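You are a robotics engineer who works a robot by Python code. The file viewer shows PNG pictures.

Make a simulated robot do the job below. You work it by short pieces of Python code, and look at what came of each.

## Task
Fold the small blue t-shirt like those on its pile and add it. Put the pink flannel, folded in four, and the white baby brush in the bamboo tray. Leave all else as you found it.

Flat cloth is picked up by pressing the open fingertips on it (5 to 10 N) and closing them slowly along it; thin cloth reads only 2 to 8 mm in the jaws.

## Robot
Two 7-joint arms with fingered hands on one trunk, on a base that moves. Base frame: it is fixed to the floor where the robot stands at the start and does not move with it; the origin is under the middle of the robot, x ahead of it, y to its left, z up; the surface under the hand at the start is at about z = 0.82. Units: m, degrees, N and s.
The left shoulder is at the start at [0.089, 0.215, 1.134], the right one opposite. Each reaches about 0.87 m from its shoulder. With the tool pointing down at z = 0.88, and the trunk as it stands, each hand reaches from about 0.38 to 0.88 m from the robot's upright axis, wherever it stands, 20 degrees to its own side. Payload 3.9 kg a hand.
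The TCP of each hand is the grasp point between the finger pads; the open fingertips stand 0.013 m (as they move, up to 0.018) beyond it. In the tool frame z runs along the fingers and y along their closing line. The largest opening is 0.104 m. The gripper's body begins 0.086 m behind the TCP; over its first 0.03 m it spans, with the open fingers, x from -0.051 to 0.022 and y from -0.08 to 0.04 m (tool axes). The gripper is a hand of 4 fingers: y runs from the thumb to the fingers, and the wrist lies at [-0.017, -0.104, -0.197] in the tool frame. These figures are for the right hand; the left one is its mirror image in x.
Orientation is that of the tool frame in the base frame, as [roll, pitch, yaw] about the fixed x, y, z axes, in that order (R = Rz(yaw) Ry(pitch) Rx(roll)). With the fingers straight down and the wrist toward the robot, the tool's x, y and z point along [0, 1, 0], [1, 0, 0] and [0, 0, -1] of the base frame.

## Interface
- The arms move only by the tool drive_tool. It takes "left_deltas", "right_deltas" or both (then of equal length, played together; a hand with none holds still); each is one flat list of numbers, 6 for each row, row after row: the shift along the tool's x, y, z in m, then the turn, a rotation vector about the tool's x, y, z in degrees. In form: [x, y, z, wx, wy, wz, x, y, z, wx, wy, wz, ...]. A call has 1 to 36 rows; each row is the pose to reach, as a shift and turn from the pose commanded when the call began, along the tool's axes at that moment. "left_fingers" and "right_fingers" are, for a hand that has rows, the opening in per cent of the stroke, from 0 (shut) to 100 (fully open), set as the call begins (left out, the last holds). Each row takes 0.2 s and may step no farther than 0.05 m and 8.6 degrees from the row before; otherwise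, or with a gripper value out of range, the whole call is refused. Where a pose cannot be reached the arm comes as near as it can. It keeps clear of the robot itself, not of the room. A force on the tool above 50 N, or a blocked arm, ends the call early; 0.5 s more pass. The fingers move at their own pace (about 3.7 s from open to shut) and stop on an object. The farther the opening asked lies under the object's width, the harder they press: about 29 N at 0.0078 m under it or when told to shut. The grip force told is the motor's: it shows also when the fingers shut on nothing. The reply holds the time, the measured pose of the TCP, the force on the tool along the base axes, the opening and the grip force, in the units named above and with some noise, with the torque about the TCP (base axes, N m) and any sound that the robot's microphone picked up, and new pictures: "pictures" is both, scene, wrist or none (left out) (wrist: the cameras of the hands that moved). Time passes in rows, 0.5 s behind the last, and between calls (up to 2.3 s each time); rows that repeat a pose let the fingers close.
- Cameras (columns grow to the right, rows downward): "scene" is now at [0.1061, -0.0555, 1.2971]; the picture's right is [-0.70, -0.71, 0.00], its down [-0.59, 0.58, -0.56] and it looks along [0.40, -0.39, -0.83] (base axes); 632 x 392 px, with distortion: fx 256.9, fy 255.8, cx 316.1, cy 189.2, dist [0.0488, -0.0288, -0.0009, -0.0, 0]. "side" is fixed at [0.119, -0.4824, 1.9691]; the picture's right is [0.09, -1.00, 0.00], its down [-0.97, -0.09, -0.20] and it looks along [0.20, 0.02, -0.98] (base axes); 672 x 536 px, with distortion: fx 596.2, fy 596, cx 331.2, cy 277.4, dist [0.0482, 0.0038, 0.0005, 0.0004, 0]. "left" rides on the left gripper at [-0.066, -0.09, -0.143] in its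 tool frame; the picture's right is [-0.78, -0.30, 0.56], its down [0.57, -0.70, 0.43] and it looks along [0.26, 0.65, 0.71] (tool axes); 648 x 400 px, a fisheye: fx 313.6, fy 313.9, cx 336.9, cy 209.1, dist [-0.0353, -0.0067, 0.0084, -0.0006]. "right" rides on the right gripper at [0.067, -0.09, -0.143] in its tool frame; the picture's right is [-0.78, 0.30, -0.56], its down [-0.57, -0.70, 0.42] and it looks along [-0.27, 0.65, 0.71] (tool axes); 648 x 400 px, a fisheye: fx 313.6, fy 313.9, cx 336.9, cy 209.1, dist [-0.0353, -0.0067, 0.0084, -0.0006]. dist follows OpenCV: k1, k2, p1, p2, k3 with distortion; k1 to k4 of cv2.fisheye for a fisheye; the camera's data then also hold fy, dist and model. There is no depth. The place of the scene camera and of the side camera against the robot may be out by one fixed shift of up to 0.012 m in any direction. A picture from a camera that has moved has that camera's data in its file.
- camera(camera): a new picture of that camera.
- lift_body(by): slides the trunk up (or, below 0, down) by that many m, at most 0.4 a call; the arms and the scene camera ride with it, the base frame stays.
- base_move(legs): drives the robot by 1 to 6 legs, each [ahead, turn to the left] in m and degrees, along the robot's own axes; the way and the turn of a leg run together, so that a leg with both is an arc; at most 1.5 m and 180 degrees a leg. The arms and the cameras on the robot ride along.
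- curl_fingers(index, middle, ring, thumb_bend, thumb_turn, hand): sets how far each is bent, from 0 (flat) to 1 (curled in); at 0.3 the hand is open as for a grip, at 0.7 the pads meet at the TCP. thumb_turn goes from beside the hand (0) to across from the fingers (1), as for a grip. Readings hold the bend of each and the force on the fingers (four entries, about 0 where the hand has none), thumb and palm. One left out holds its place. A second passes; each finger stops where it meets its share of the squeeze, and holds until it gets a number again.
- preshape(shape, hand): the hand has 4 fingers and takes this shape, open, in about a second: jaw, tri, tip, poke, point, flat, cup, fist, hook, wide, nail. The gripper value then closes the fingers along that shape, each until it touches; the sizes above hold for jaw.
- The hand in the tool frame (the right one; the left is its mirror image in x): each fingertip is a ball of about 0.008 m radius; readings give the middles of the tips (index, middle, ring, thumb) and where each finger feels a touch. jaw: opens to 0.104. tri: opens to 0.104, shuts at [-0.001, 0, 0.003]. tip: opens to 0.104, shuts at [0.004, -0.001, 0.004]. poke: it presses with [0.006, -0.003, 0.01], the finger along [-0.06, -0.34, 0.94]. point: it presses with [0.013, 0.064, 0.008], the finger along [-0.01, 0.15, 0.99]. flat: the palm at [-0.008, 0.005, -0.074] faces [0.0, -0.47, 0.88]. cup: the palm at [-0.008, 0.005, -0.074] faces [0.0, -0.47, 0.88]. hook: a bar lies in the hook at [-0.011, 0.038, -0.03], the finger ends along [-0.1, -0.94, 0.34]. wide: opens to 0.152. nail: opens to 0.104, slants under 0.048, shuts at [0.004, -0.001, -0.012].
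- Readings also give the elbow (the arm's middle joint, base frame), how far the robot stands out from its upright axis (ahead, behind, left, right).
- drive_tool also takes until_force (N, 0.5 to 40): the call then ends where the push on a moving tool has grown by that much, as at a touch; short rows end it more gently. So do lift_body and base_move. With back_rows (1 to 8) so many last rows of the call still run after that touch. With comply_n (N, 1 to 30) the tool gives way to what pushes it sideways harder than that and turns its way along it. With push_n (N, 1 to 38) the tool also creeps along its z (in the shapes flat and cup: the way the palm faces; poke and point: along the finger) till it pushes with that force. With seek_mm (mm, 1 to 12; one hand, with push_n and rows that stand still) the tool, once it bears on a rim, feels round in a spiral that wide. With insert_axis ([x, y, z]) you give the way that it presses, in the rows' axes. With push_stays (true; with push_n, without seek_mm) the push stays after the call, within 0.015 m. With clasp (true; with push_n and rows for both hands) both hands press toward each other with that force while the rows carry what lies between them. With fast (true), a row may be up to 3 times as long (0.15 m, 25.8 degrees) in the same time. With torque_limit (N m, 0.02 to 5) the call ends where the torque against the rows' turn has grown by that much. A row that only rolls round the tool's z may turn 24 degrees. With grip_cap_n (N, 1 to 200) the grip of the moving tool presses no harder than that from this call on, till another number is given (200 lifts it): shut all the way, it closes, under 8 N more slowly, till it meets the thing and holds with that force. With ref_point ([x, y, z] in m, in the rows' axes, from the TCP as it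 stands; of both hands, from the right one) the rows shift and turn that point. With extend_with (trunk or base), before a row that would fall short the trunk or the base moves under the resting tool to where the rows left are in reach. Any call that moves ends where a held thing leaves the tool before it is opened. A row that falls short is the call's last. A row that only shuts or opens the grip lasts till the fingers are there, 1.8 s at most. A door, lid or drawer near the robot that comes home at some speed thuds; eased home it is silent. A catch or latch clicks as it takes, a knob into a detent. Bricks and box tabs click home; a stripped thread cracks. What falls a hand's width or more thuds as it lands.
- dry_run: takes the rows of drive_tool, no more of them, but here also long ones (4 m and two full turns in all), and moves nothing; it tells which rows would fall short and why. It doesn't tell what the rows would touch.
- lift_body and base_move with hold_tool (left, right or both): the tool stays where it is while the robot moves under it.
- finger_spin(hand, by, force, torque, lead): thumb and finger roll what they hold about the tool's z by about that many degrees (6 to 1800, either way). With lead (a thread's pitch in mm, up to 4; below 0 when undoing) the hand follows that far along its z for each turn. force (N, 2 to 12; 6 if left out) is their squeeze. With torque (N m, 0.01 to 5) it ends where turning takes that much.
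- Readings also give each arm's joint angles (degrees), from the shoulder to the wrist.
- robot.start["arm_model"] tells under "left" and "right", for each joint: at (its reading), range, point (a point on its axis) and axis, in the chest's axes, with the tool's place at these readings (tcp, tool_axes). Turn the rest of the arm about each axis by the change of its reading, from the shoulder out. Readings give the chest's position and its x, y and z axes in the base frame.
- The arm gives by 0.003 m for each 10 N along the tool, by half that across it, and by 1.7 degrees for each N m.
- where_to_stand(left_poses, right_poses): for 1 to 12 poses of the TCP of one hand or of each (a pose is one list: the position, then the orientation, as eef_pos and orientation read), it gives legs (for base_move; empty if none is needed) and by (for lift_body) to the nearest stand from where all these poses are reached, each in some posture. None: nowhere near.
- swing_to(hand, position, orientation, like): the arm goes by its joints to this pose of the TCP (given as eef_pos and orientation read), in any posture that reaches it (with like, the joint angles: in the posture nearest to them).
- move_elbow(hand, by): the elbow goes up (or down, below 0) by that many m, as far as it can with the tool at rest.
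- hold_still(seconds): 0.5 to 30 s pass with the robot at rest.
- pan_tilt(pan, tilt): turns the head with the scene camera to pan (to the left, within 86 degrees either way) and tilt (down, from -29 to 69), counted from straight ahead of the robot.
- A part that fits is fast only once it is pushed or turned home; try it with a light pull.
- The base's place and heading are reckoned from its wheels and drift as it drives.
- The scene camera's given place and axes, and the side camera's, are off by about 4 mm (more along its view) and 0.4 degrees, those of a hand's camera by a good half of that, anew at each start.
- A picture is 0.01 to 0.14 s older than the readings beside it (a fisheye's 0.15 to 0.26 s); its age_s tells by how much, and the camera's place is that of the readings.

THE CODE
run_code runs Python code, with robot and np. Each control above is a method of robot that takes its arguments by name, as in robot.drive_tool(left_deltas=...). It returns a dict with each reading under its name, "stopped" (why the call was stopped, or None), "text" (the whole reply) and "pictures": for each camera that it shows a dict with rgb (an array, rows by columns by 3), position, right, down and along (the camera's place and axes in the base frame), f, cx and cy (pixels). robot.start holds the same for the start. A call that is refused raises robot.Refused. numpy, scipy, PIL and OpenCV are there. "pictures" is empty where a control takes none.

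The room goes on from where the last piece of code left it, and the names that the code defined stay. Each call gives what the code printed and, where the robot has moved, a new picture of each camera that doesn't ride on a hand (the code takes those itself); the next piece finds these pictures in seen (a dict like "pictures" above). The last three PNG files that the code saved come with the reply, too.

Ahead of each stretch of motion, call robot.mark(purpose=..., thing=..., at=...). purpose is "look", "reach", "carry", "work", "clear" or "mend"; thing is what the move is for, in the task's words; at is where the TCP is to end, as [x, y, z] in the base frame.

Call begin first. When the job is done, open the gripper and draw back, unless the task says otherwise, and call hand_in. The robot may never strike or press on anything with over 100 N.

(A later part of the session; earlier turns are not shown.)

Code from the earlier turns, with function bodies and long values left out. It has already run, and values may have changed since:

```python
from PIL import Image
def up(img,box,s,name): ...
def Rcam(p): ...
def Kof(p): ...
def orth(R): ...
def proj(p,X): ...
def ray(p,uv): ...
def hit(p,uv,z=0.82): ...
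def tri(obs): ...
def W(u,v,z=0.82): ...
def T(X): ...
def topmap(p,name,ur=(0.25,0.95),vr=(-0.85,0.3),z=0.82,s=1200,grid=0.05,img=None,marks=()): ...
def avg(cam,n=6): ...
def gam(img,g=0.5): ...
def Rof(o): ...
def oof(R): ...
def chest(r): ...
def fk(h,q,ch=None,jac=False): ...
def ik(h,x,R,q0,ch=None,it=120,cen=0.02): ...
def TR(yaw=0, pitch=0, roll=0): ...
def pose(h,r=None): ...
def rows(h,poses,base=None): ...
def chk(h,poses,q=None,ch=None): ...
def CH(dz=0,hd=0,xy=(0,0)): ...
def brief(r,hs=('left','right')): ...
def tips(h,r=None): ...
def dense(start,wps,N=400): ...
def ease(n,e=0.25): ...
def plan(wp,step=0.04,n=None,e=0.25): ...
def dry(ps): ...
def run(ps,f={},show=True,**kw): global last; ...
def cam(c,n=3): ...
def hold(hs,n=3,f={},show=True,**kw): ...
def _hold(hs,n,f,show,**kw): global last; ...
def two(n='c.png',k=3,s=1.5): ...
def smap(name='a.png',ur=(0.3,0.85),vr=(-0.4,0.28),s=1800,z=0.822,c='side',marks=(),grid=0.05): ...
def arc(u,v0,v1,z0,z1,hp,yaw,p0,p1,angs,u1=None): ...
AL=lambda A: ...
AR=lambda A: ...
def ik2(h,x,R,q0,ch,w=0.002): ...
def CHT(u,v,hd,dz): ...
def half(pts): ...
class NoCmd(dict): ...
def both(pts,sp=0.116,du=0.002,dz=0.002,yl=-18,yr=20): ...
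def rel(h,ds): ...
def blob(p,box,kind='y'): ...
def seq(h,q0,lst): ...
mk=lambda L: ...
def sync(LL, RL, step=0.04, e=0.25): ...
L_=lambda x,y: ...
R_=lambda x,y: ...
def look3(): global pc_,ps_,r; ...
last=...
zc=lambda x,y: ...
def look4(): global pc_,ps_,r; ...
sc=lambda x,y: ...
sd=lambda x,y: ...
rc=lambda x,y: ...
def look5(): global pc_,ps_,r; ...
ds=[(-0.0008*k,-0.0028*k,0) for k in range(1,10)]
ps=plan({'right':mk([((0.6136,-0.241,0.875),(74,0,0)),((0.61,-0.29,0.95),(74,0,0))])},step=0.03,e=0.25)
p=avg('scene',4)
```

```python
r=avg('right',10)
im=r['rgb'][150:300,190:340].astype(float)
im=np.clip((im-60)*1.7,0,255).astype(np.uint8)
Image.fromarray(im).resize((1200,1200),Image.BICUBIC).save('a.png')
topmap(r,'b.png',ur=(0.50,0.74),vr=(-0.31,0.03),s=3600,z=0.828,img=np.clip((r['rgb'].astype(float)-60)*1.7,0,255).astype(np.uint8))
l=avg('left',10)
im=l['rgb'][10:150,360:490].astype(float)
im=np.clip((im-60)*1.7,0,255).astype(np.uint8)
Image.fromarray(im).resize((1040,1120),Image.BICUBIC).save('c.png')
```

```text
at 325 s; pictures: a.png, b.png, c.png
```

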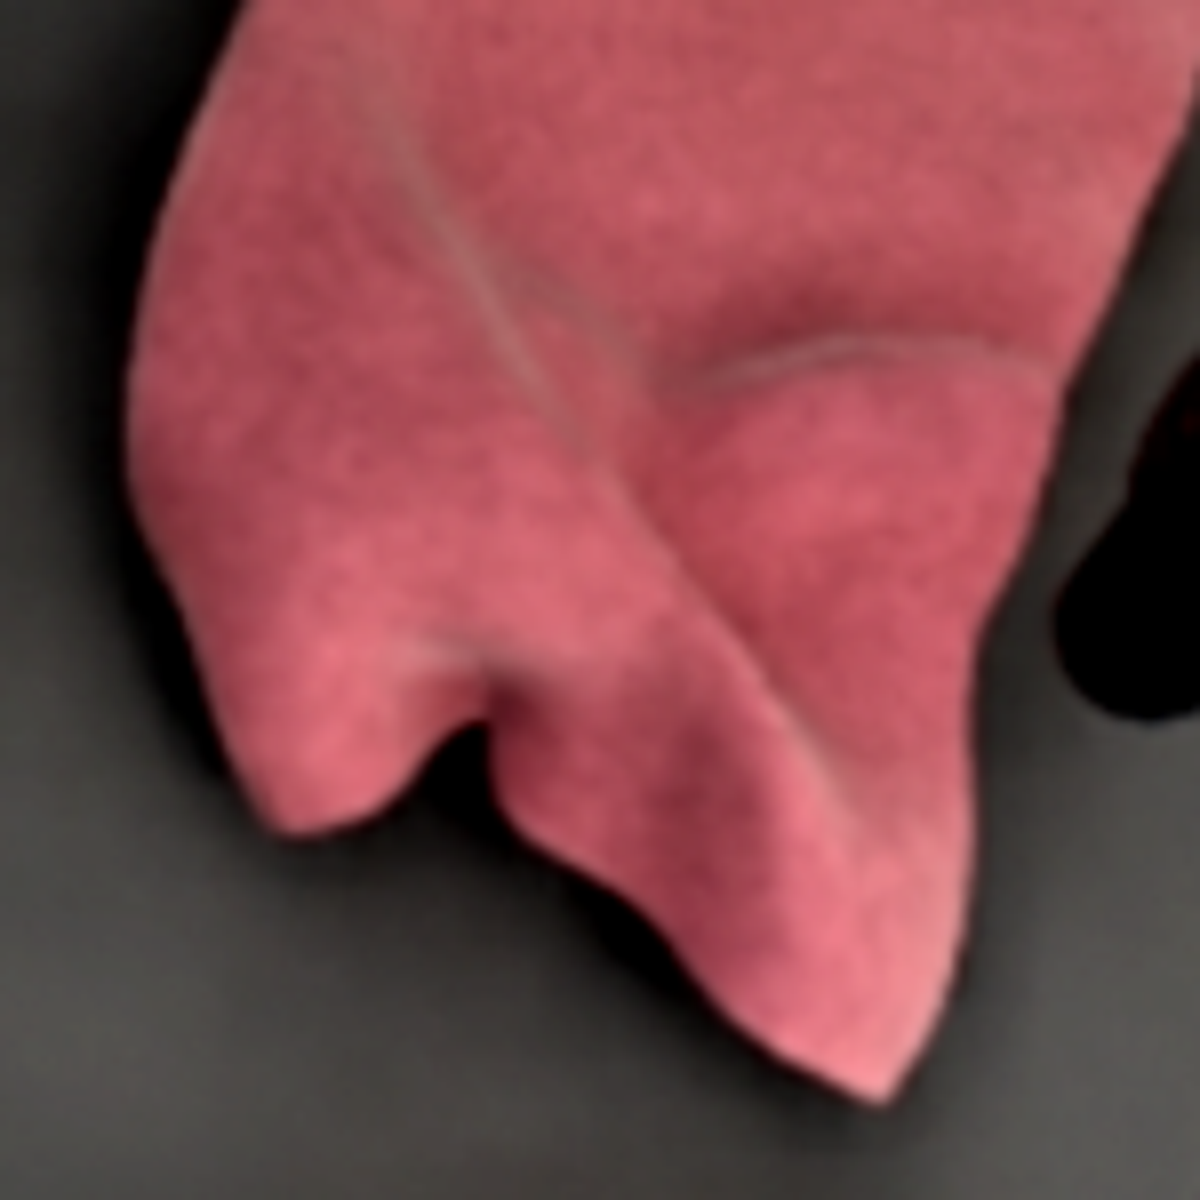

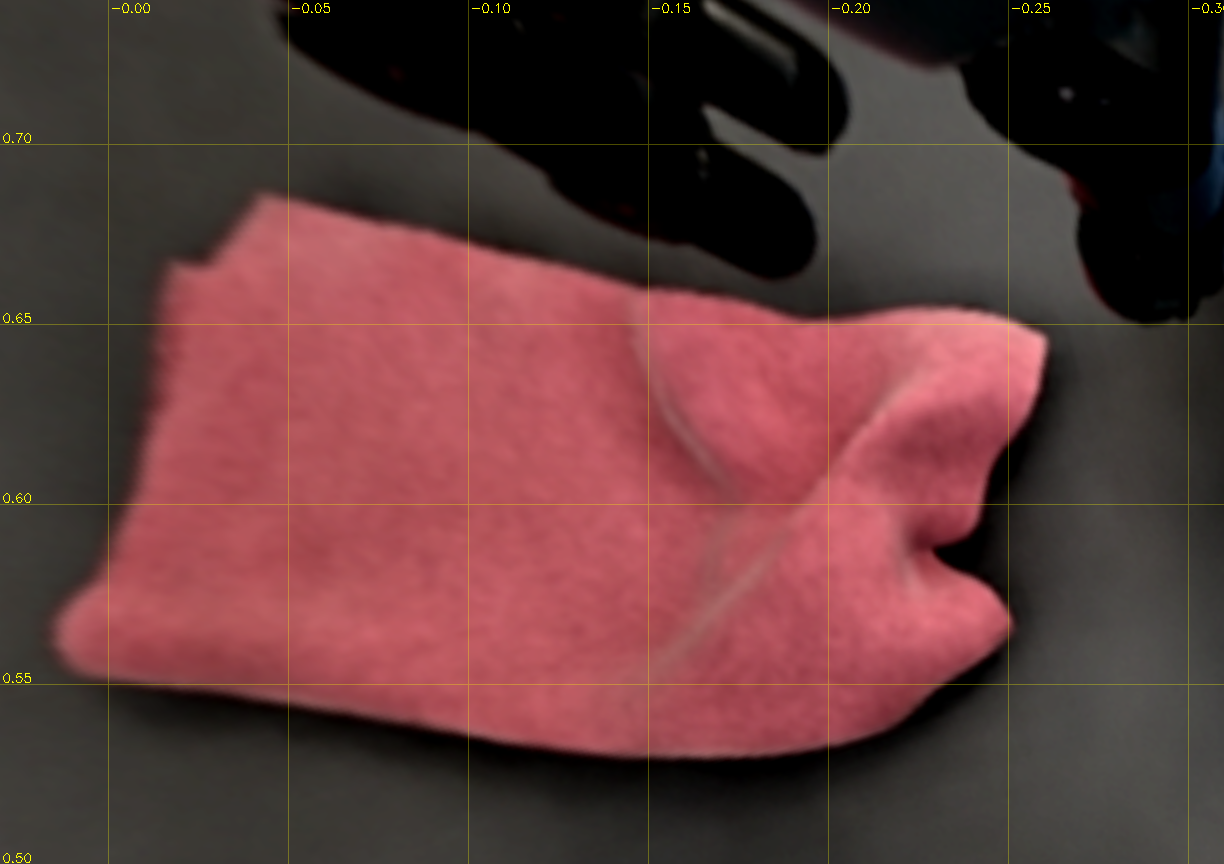

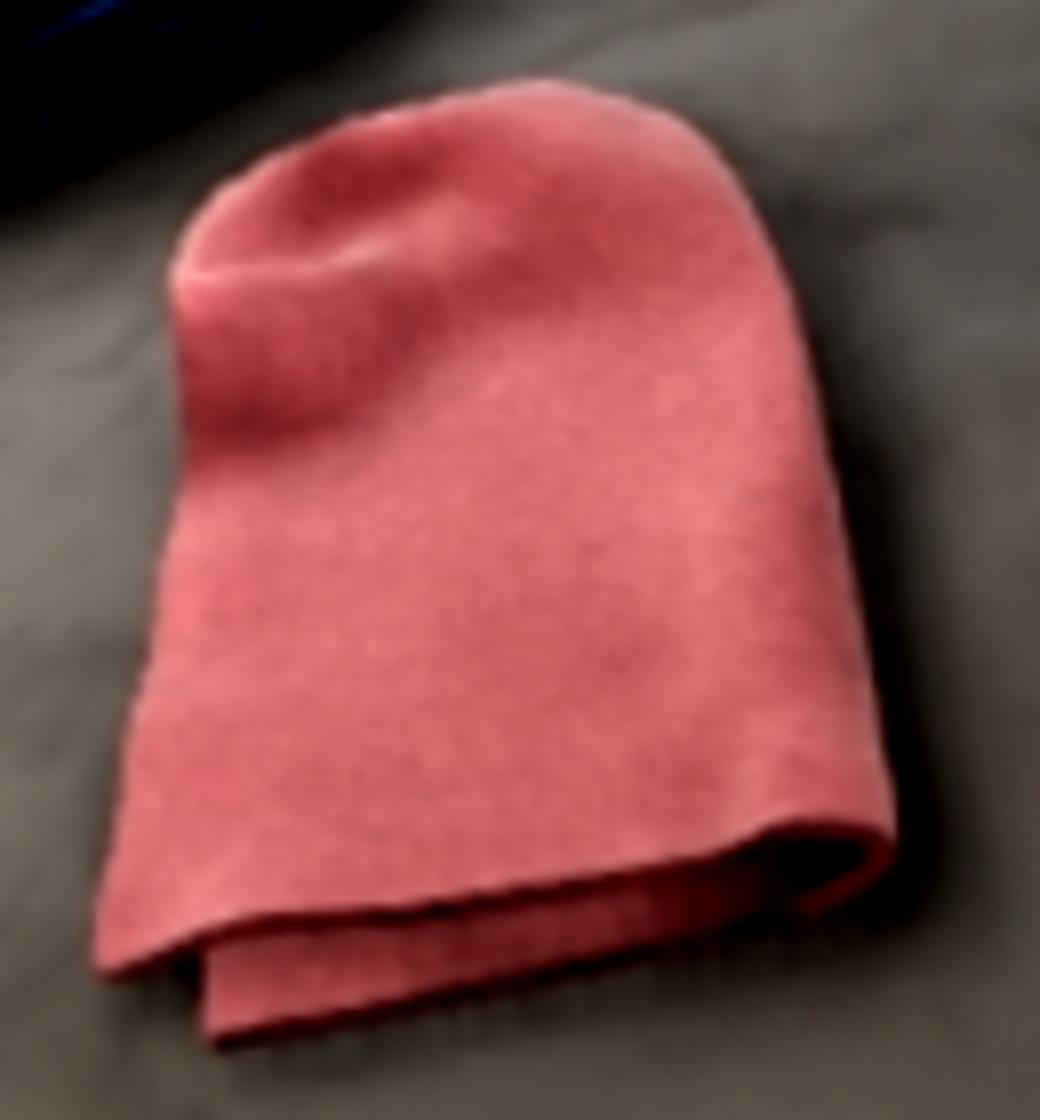

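```python
robot.mark(purpose="mend",thing="pink flannel",at=W(0.634,-0.064,0.837).tolist())
ch=chest(last)
seq('left',np.array(last['left_joint angles']),[((0.636,-0.055,0.875),(-100,0,0)),((0.634,-0.064,0.837),(-100,0,0)),((0.62,-0.17,1.07),(-92,0,0)),((0.62,-0.05,1.0),(-92,0,0)),((0.62,0.10,0.84),(-92,0,0))])
ps=plan({'left':mk([((0.645,0.04,0.925),(-90,0,0)),((0.636,-0.058,0.872),(-100,0,0))]),'right':mk([((0.585,-0.34,0.985),(74,6,0))])},step=0.04)
dry(ps)
```

```text
left (0.636, -0.055, 0.875) (-100, 0, 0) [ 44.  62. -48.  95. 106. -68. -63.] err 0.0000 0.0 elb [0.37 0.23 1.13]
left (0.634, -0.064, 0.837) (-100, 0, 0) [ 43.  59. -50.  93. 104. -65. -64.] err 0.0000 0.0 elb [0.38 0.22 1.11]
left (0.62, -0.17, 1.07) (-92, 0, 0) [ 63.  61. -44. 107. 106. -73. -28.] err 0.0000 0.0 elb [0.42 0.2  1.19]
left (0.62, -0.05, 1.0) (-92, 0, 0) [ 48.  75. -40. 109. 112. -70. -46.] err 0.0000 0.0 elb [0.35 0.26 1.19]
left (0.62, 0.1, 0.84) (-92, 0, 0) [ 30.  75. -41.  90. 116. -67. -77.] err 0.0000 0.0 elb [0.31 0.28 1.15]
dry: every row is in reach
at 325 s; pictures: scene, side
```

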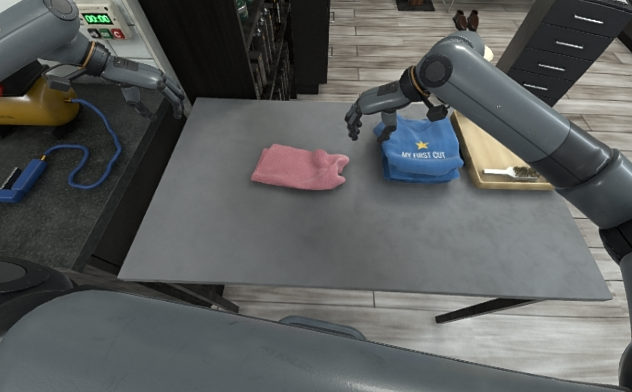

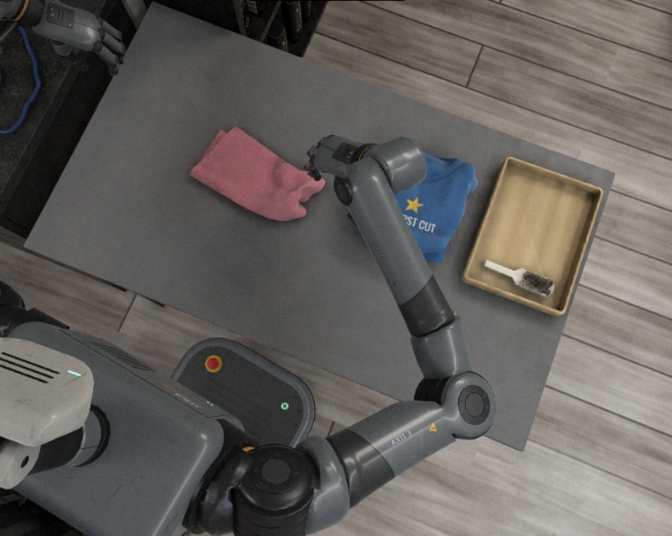

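```python
run(ps,{'left':40})
l=avg('left',6)
g=lambda p:np.clip((p['rgb'].astype(float)-50)*1.5,0,255).astype(np.uint8)
tp=tips('left');print(tp.round(3))
topmap(l,'a.png',ur=(0.52,0.74),vr=(-0.22,0.04),s=4200,z=0.826,img=g(l),marks=tp,grid=0.02)
Image.fromarray(gam(l['rgb'],0.8)).resize((1296,800),Image.BICUBIC).save('b.png')
```

```text
t 327.5 stopped: None chest z 1.2044
  left T [ 0.6355 -0.0584  0.8716] ori [-179.7, 0.3, -26.4] F [0.2, -0.5, 0.1] w 0.0414 gf 0.1 ff [0.1, 0.0, 0.1, 0.1, 0.0, 0.0] q [ 44.  62. -48.  95. 105. -68. -62.] elb [0.37 0.22 1.13]
  right T [ 0.5849 -0.3407  0.9842] ori [174.3, -0.1, 147.2] F [-0.1, 0.0, -0.4] w 0.0416 gf 0.0 ff [0.0, 0.0, 0.0, 0.1, 0.0, 0.1] q [ 43.  55. -35. 112.  94. -68. -30.] elb [ 0.27 -0.64  1.11]
   | left joints allow a turn about the tool's z of: [130.0, -200.0]
   | right joints allow a turn about the tool's z of: [170.0, -160.0]
[[ 0.622 -0.085  0.867]
 [ 0.642 -0.089  0.867]
 [ 0.663 -0.092  0.871]
 [ 0.64  -0.029  0.868]]
at 327 s; pictures: scene, side, a.png, b.png
```

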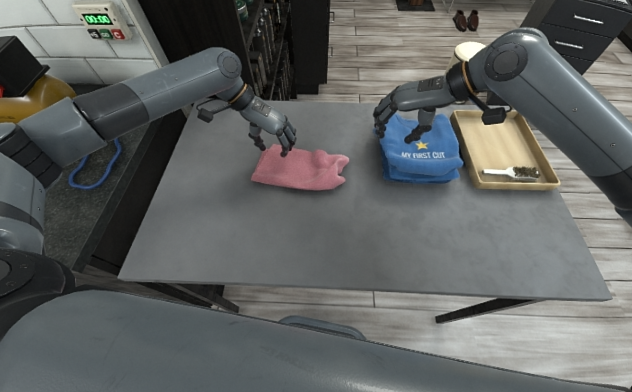

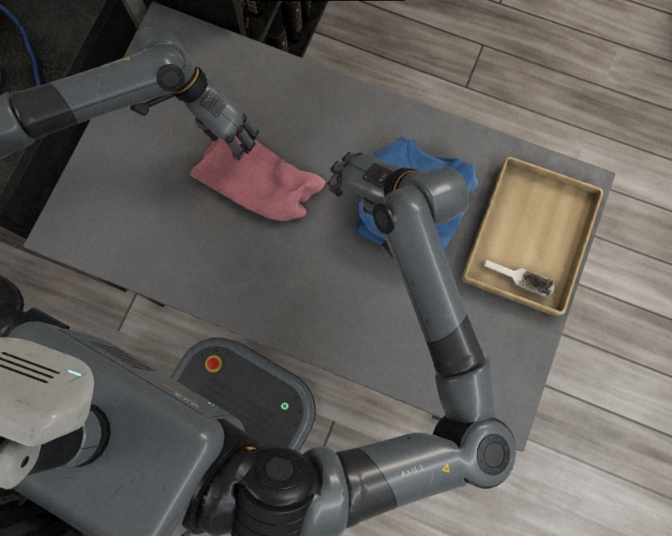

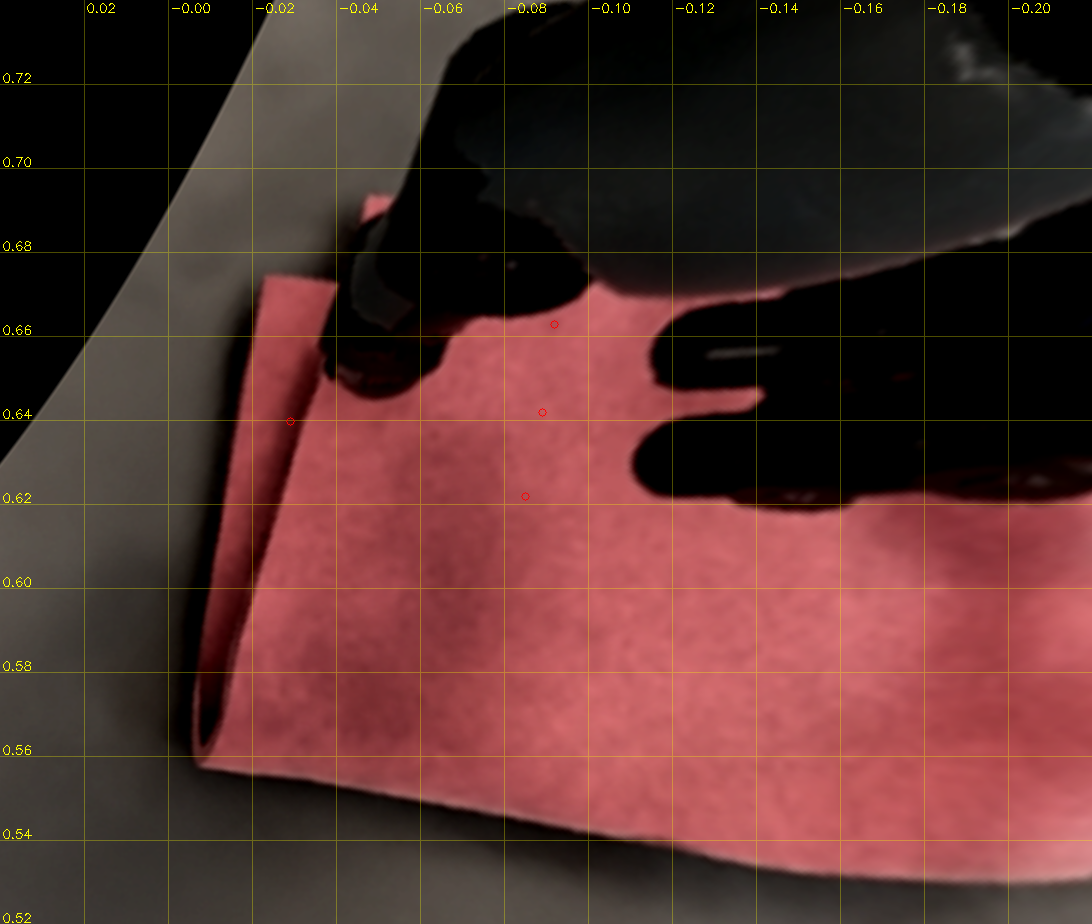

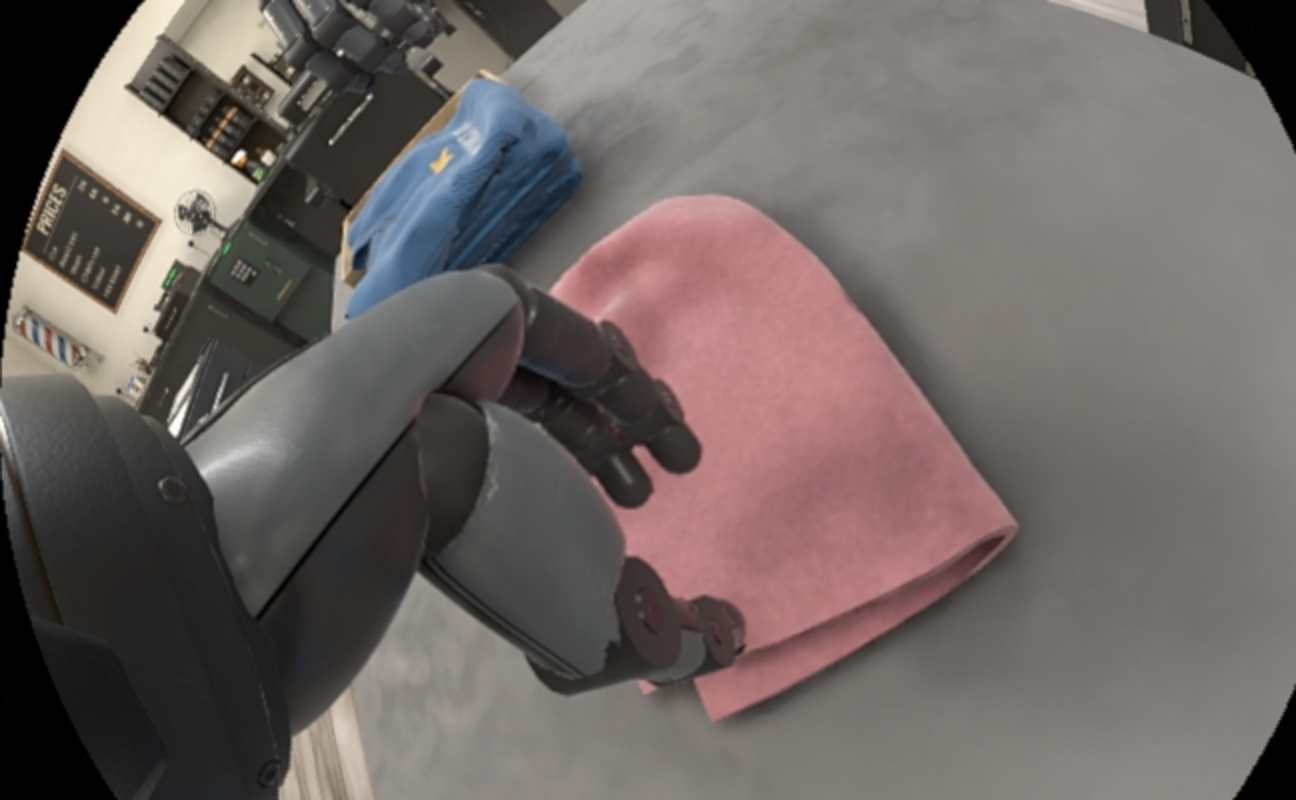

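```python
ps=plan({'left':mk([((0.630,-0.071,0.852),(-100,0.5,0)),((0.629,-0.072,0.838),(-100,0.5,0))])},step=0.015)
run(ps)
hold(['left'],5,push_n=8)
print(tips('left').round(3))
hold(['left'],8,{'left':0},push_n=8)
l,r=two()
smap('b.png',ur=(0.46,0.76),vr=(-0.33,0.08),s=3000)
```

```text
t 328.6 stopped: None chest z 1.2045
  left T [ 0.6297 -0.0716  0.8397] ori [179.3, -0.4, -26.9] F [0.1, 0.0, 4.3] w 0.0414 gf 0.0 ff [0.0, 0.0, 0.0, 0.0, 0.1, 0.0] q [ 42.  58. -49.  94. 103. -65. -64.] elb [0.37 0.22 1.11]
   | left joints allow a turn about the tool's z of: [130.0, -160.0]
t 329.8 stopped: None chest z 1.2044
  left T [ 0.6298 -0.0717  0.839 ] ori [179.2, -0.6, -26.9] F [0.0, 0.6, 7.6] w 0.0407 gf 0.0 ff [0.0, 0.0, 0.0, 0.0, 0.0, 0.0] q [ 42.  58. -49.  94. 103. -65. -64.] elb [0.37 0.22 1.11]
   | left_mean force: [0.23, 0.62, 6.6]
   | right_mean force: [-0.35, 0.09, -0.25]
   | left joints allow a turn about the tool's z of: [130.0, -160.0]
[[ 0.616 -0.098  0.835]
 [ 0.636 -0.102  0.836]
 [ 0.657 -0.105  0.839]
 [ 0.634 -0.043  0.835]]
t 333.7 stopped: None chest z 1.2044
  left T [ 0.6294 -0.0729  0.8396] ori [179.3, -0.5, -26.9] F [-0.6, 0.0, 8.2] w 0.0 gf 29.2 ff [0.1, 0.1, 0.1, 0.0, 0.1, 0.0] q [ 42.  58. -49.  94. 102. -65. -64.] elb [0.37 0.22 1.11]
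   | left_mean force: [-0.44, -0.31, 7.99]
   | right_mean force: [-0.37, 0.09, -0.27]
   | left joints allow a turn about the tool's z of: [130.0, -160.0]
at 334 s; pictures: scene, side, c.png, b.png
```

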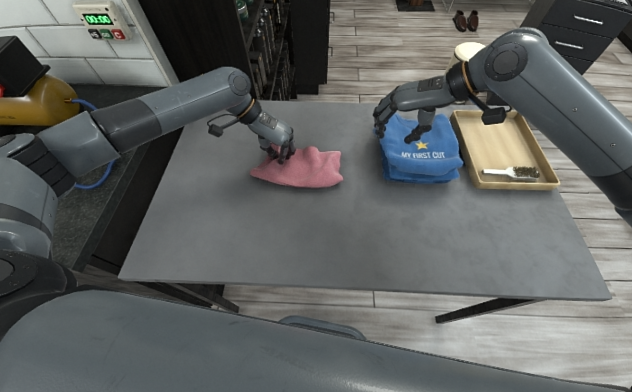

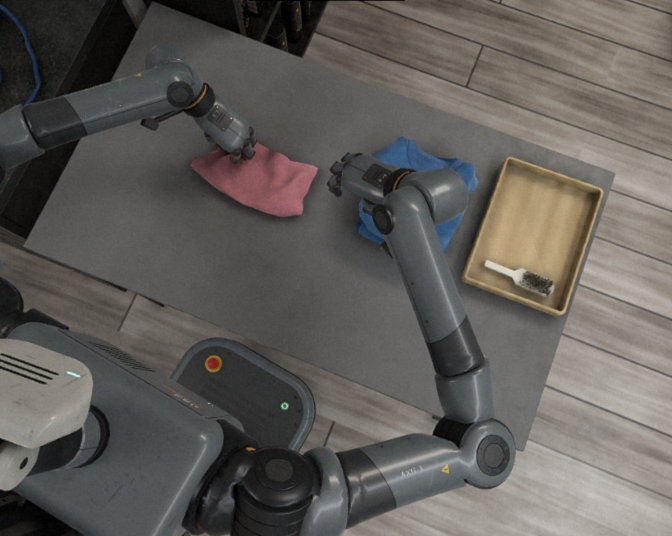

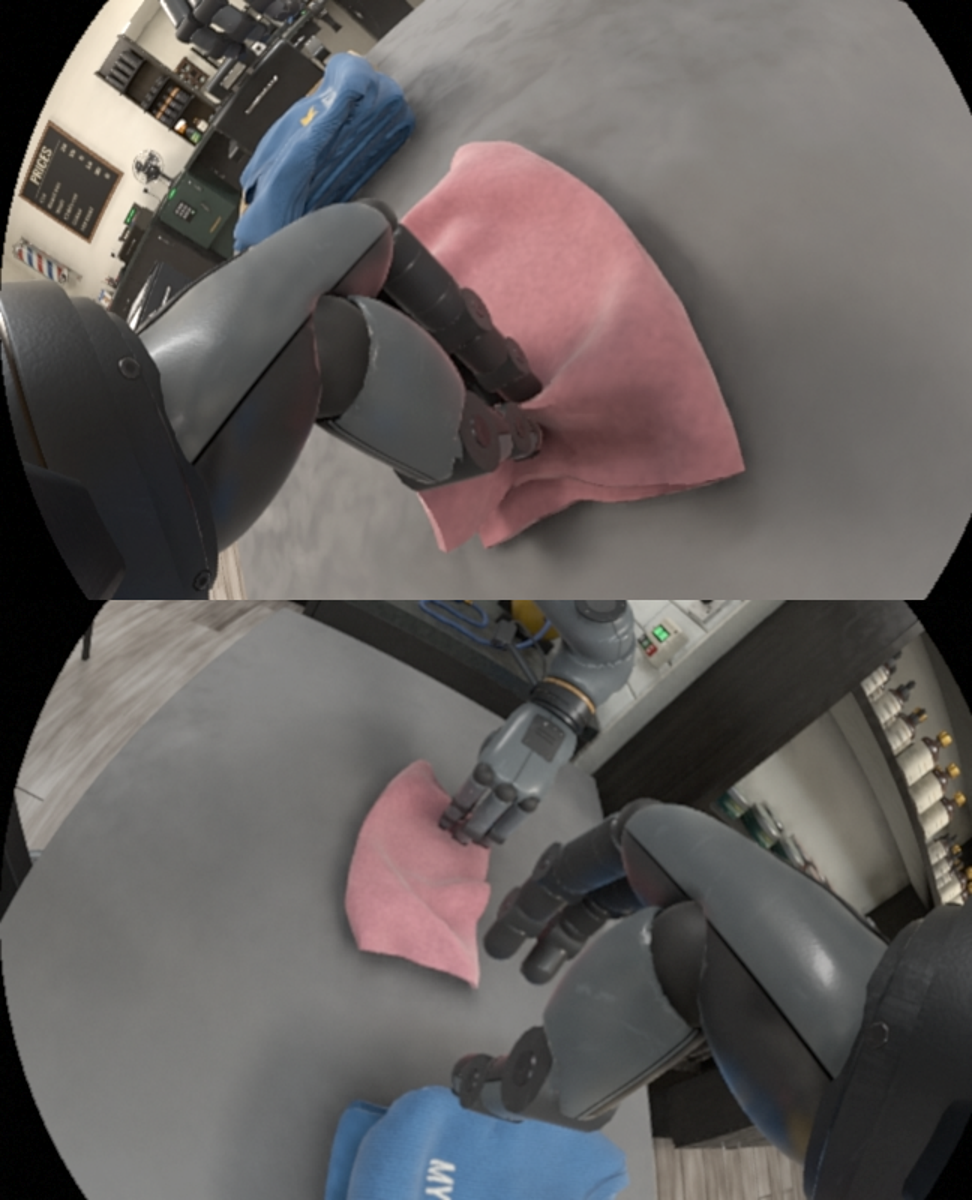

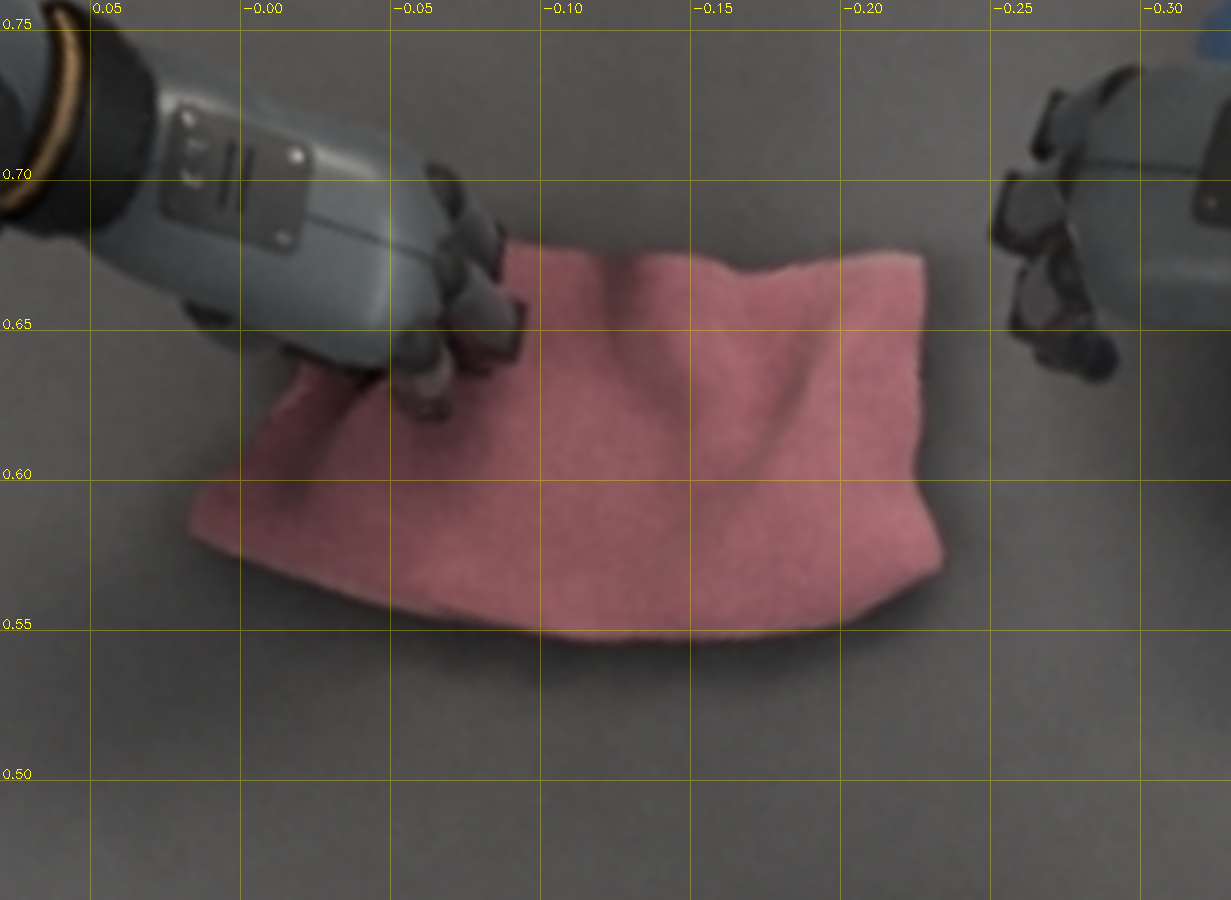

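```python
robot.mark(purpose="mend",thing="pink flannel",at=W(0.625,-0.15,1.062).tolist())
ps=plan({'left':mk([((0.629,-0.076,0.87),(-99,0,0)),((0.627,-0.11,0.97),(-95,0,0)),((0.625,-0.15,1.062),(-92,0,0))])},step=0.03)
if dry(ps): run(ps)
l,r=two()
p=avg('scene',4);Image.fromarray(gam(p['rgb'][40:240,200:450],0.8)).resize((1250,1000),Image.BICUBIC).save('a.png')
```

```text
dry: every row is in reach
t 336.1 stopped: None chest z 1.2039
  left T [ 0.6261 -0.1493  1.0581] ori [-180.0, 0.3, -18.9] F [0.4, -0.1, -0.6] w 0.0 gf 29.0 ff [0.1, 0.0, 0.1, 0.1, 0.1, 0.1] q [ 60.  62. -42. 106. 105. -74. -31.] elb [0.41 0.2  1.18]
   | left joints allow a turn about the tool's z of: [150.0, -190.0]
at 341 s; pictures: scene, side, c.png, a.png
```

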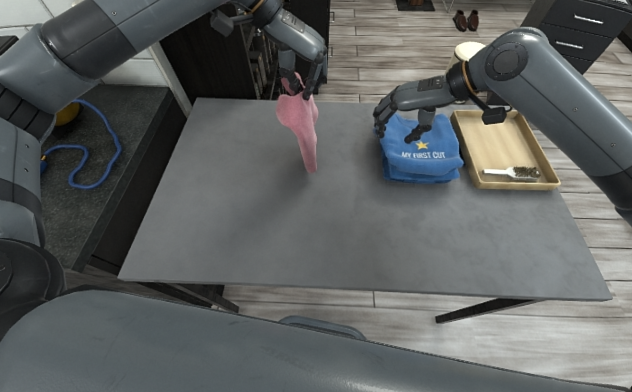

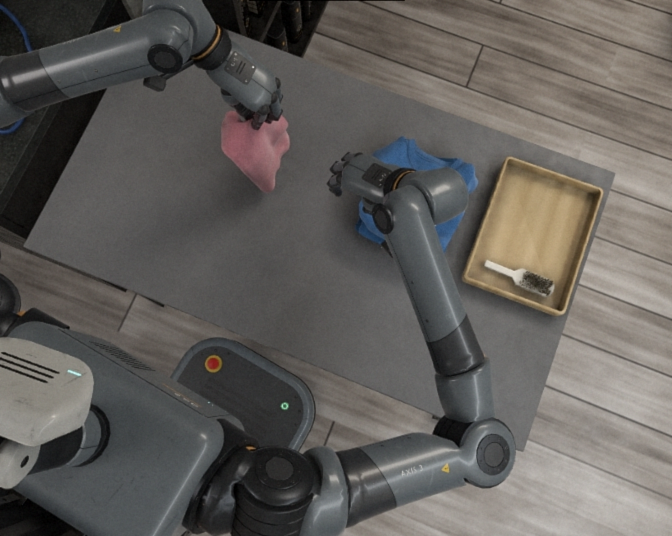

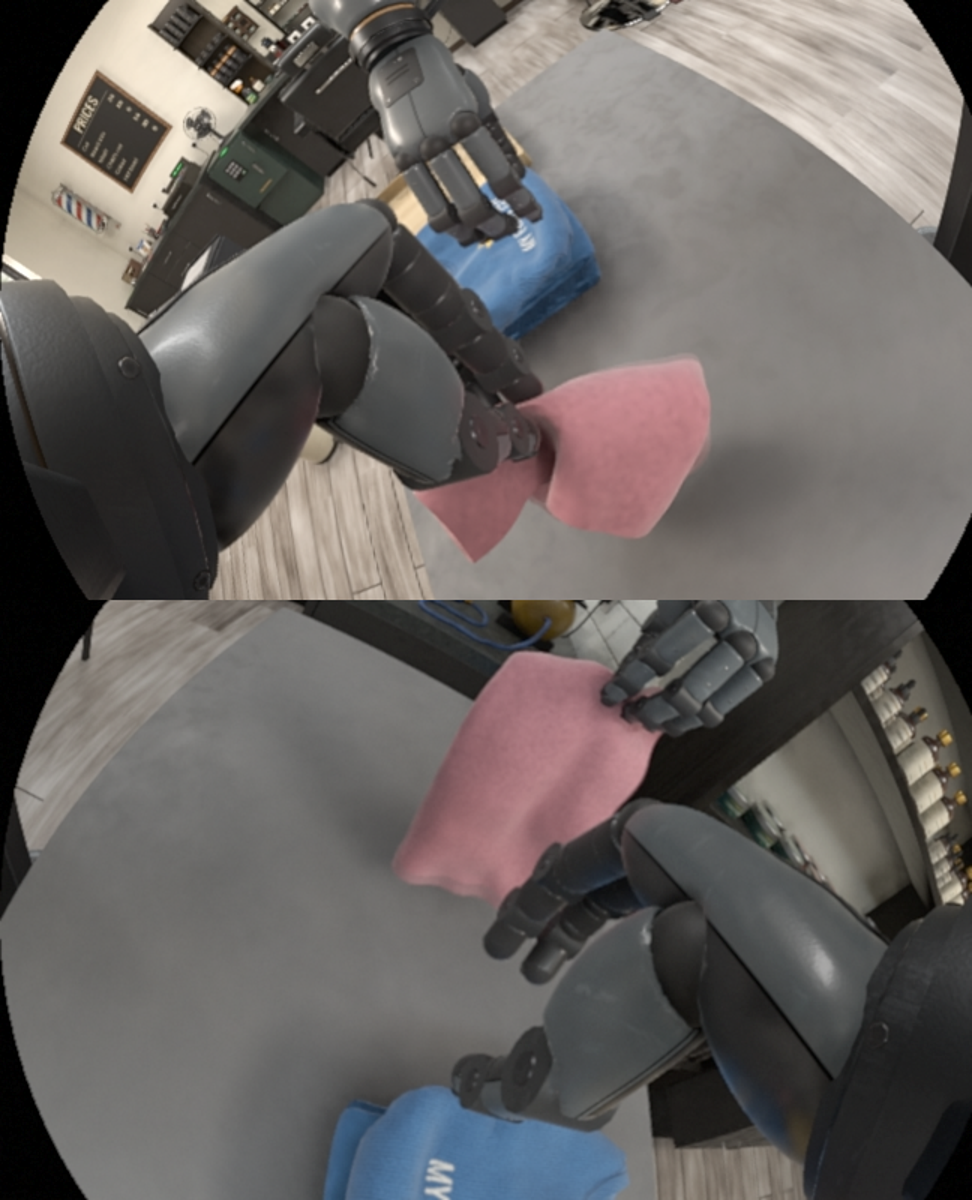

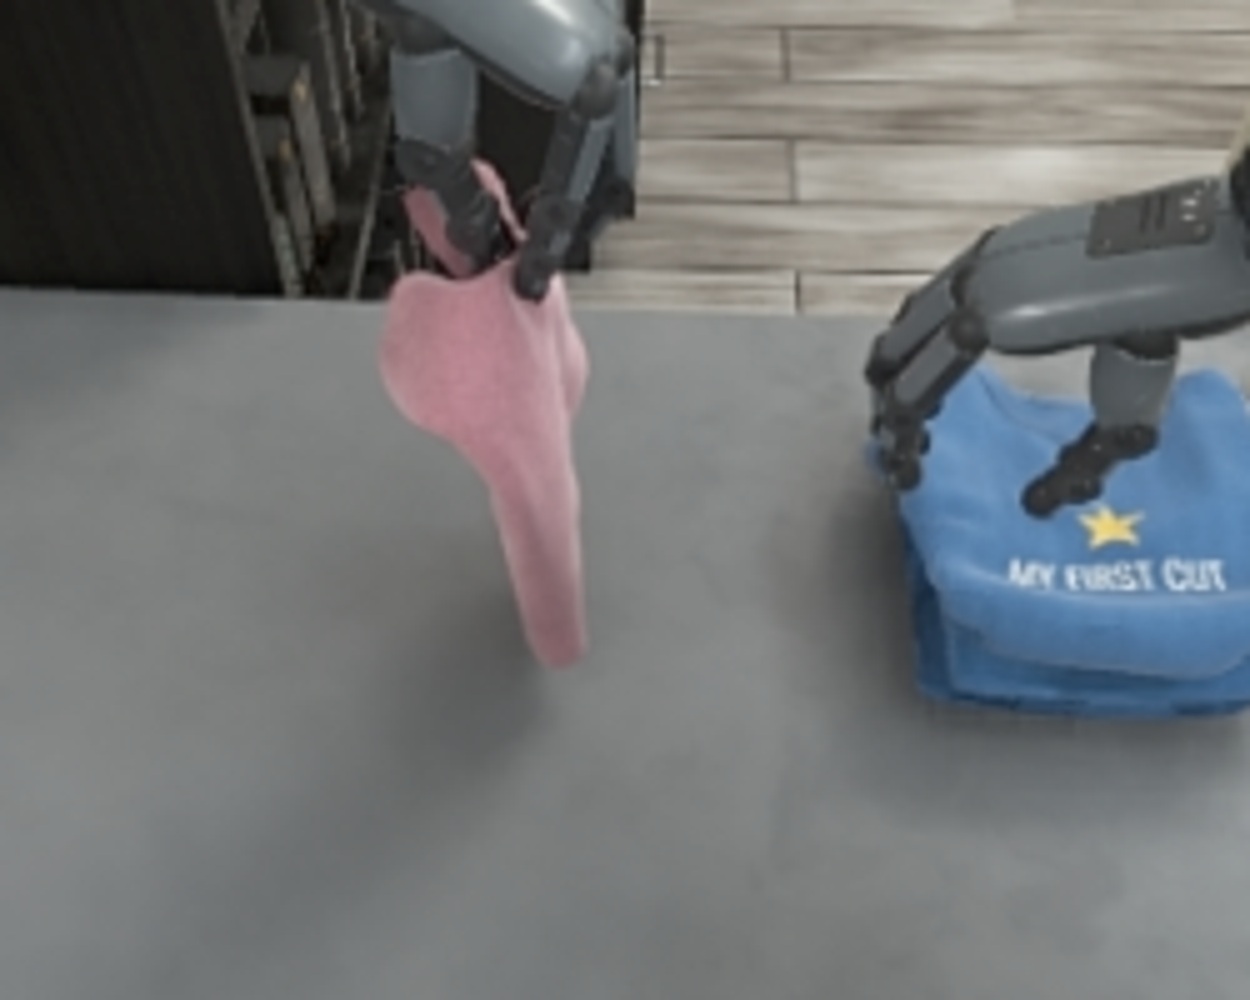

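```python
r=avg('right',8);sc=avg('scene',6);sd=avg('side',6);l=avg('left',6)
Image.fromarray(g(r)[20:220,250:460]).resize((1260,1200),Image.BICUBIC).save('a.png')
Image.fromarray(g(sd)[95:205,205:315]).resize((1100,1100),Image.BICUBIC).save('b.png')
Image.fromarray(g(l)[220:390,260:490]).resize((1150,850),Image.BICUBIC).save('c.png')
print(tips('left').round(3))
```

```text
[[ 0.619 -0.152  1.055]
 [ 0.637 -0.155  1.054]
 [ 0.655 -0.152  1.058]
 [ 0.63  -0.136  1.055]]
at 341 s; pictures: a.png, b.png, c.png
```

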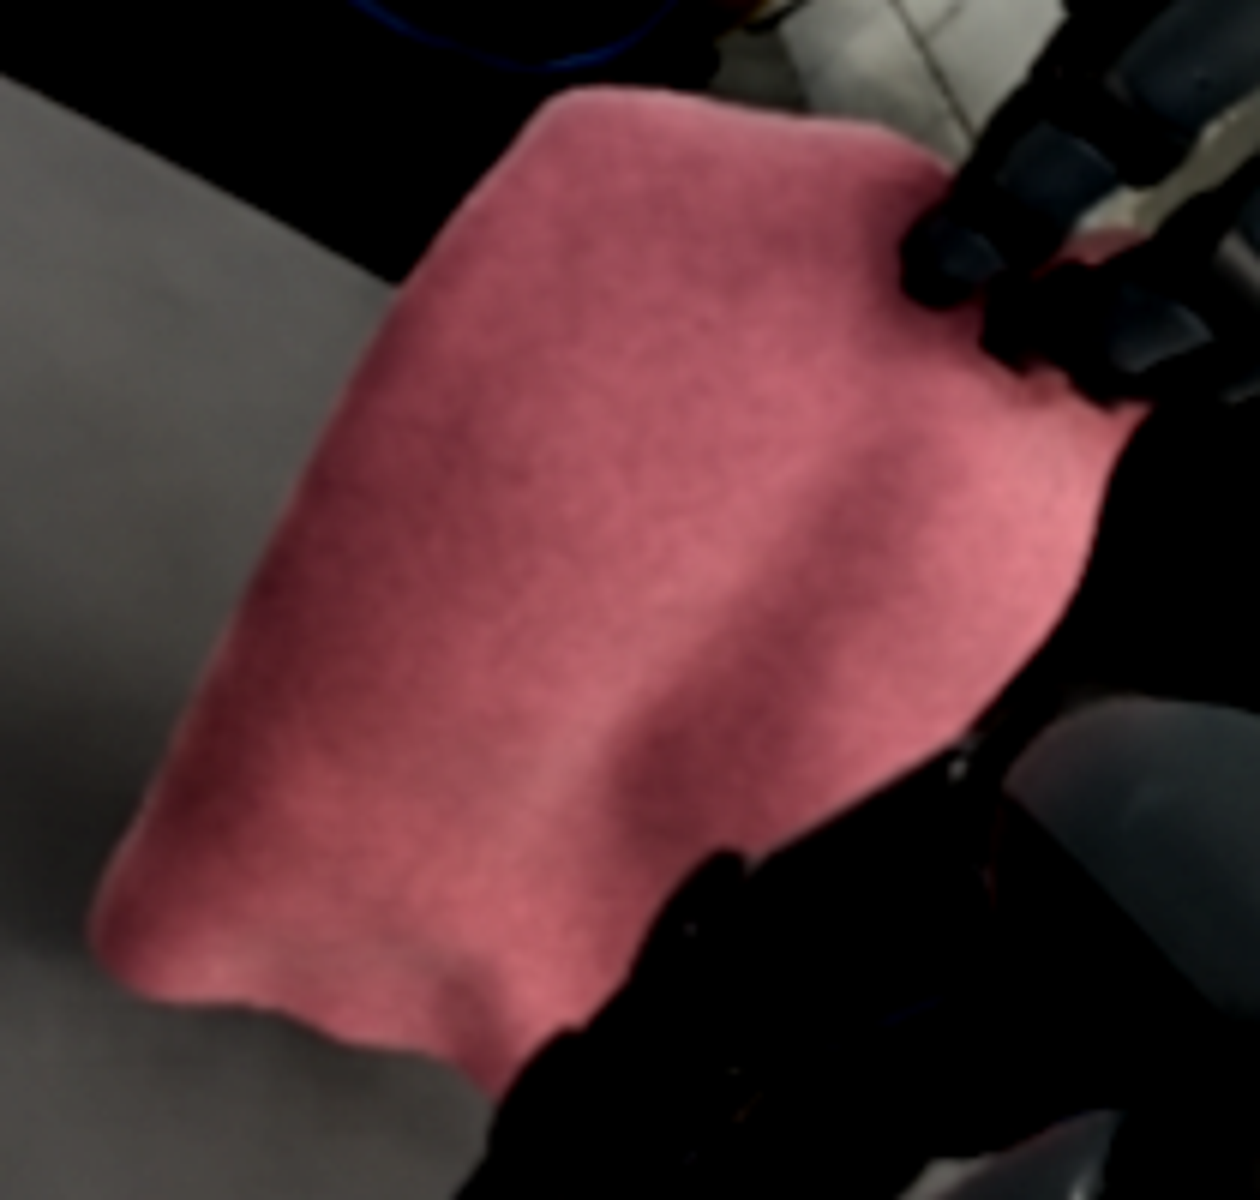

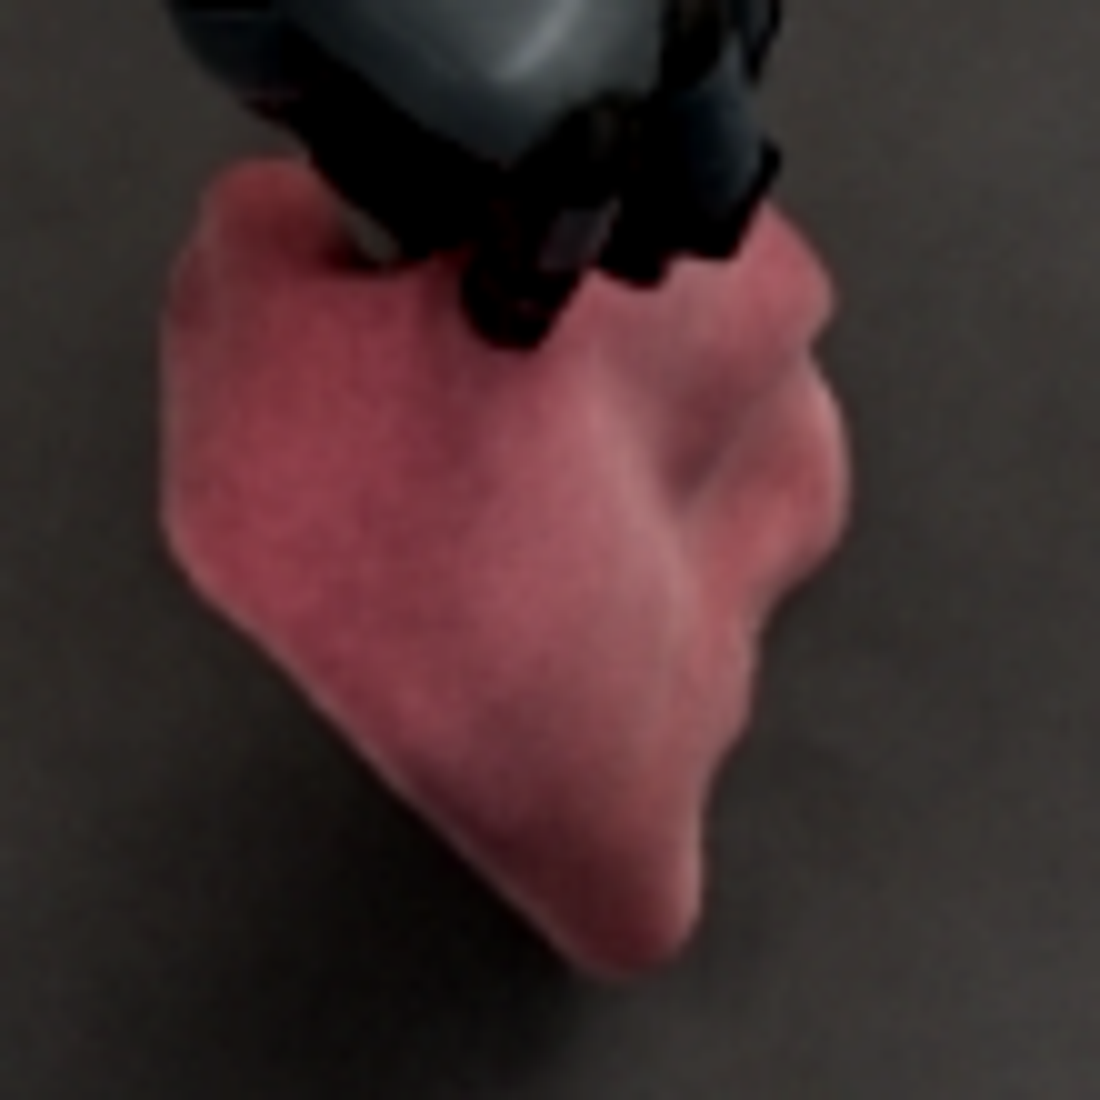

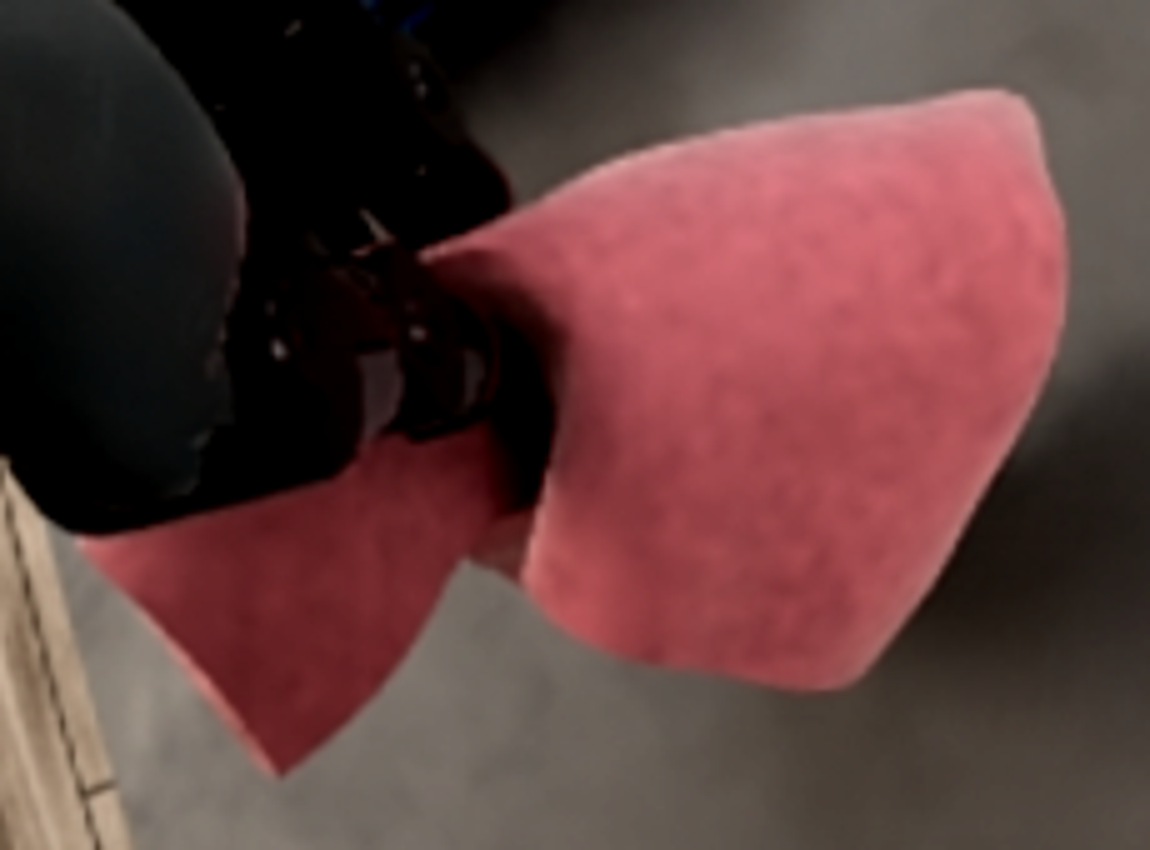

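```python
X,e=tri([(r,(270,181.7)),(sd,(268,191.5)),(sc,(312,172.4))]);print(T(X).round(3),e)
X,e=tri([(r,(270,181.7)),(sc,(312,172.4))]);print(T(X).round(3),e)
for pu in [(300,189),(333,203)]:
    print([T(hit(r,pu,z)).round(3) for z in (0.83,0.85,0.87)])
```

```text
[ 0.585 -0.159  0.84 ] [0.0018, 0.0013, 0.0016]
[ 0.584 -0.16   0.84 ] [0.0015, 0.0015]
[array([[ 0.631, -0.141,  0.83 ]]), array([[ 0.621, -0.161,  0.85 ]]), array([[ 0.611, -0.18 ,  0.87 ]])]
[array([[ 0.685, -0.139,  0.83 ]]), array([[ 0.672, -0.159,  0.85 ]]), array([[ 0.658, -0.179,  0.87 ]])]
at 341 s; pictures: none, as the robot has not moved
```

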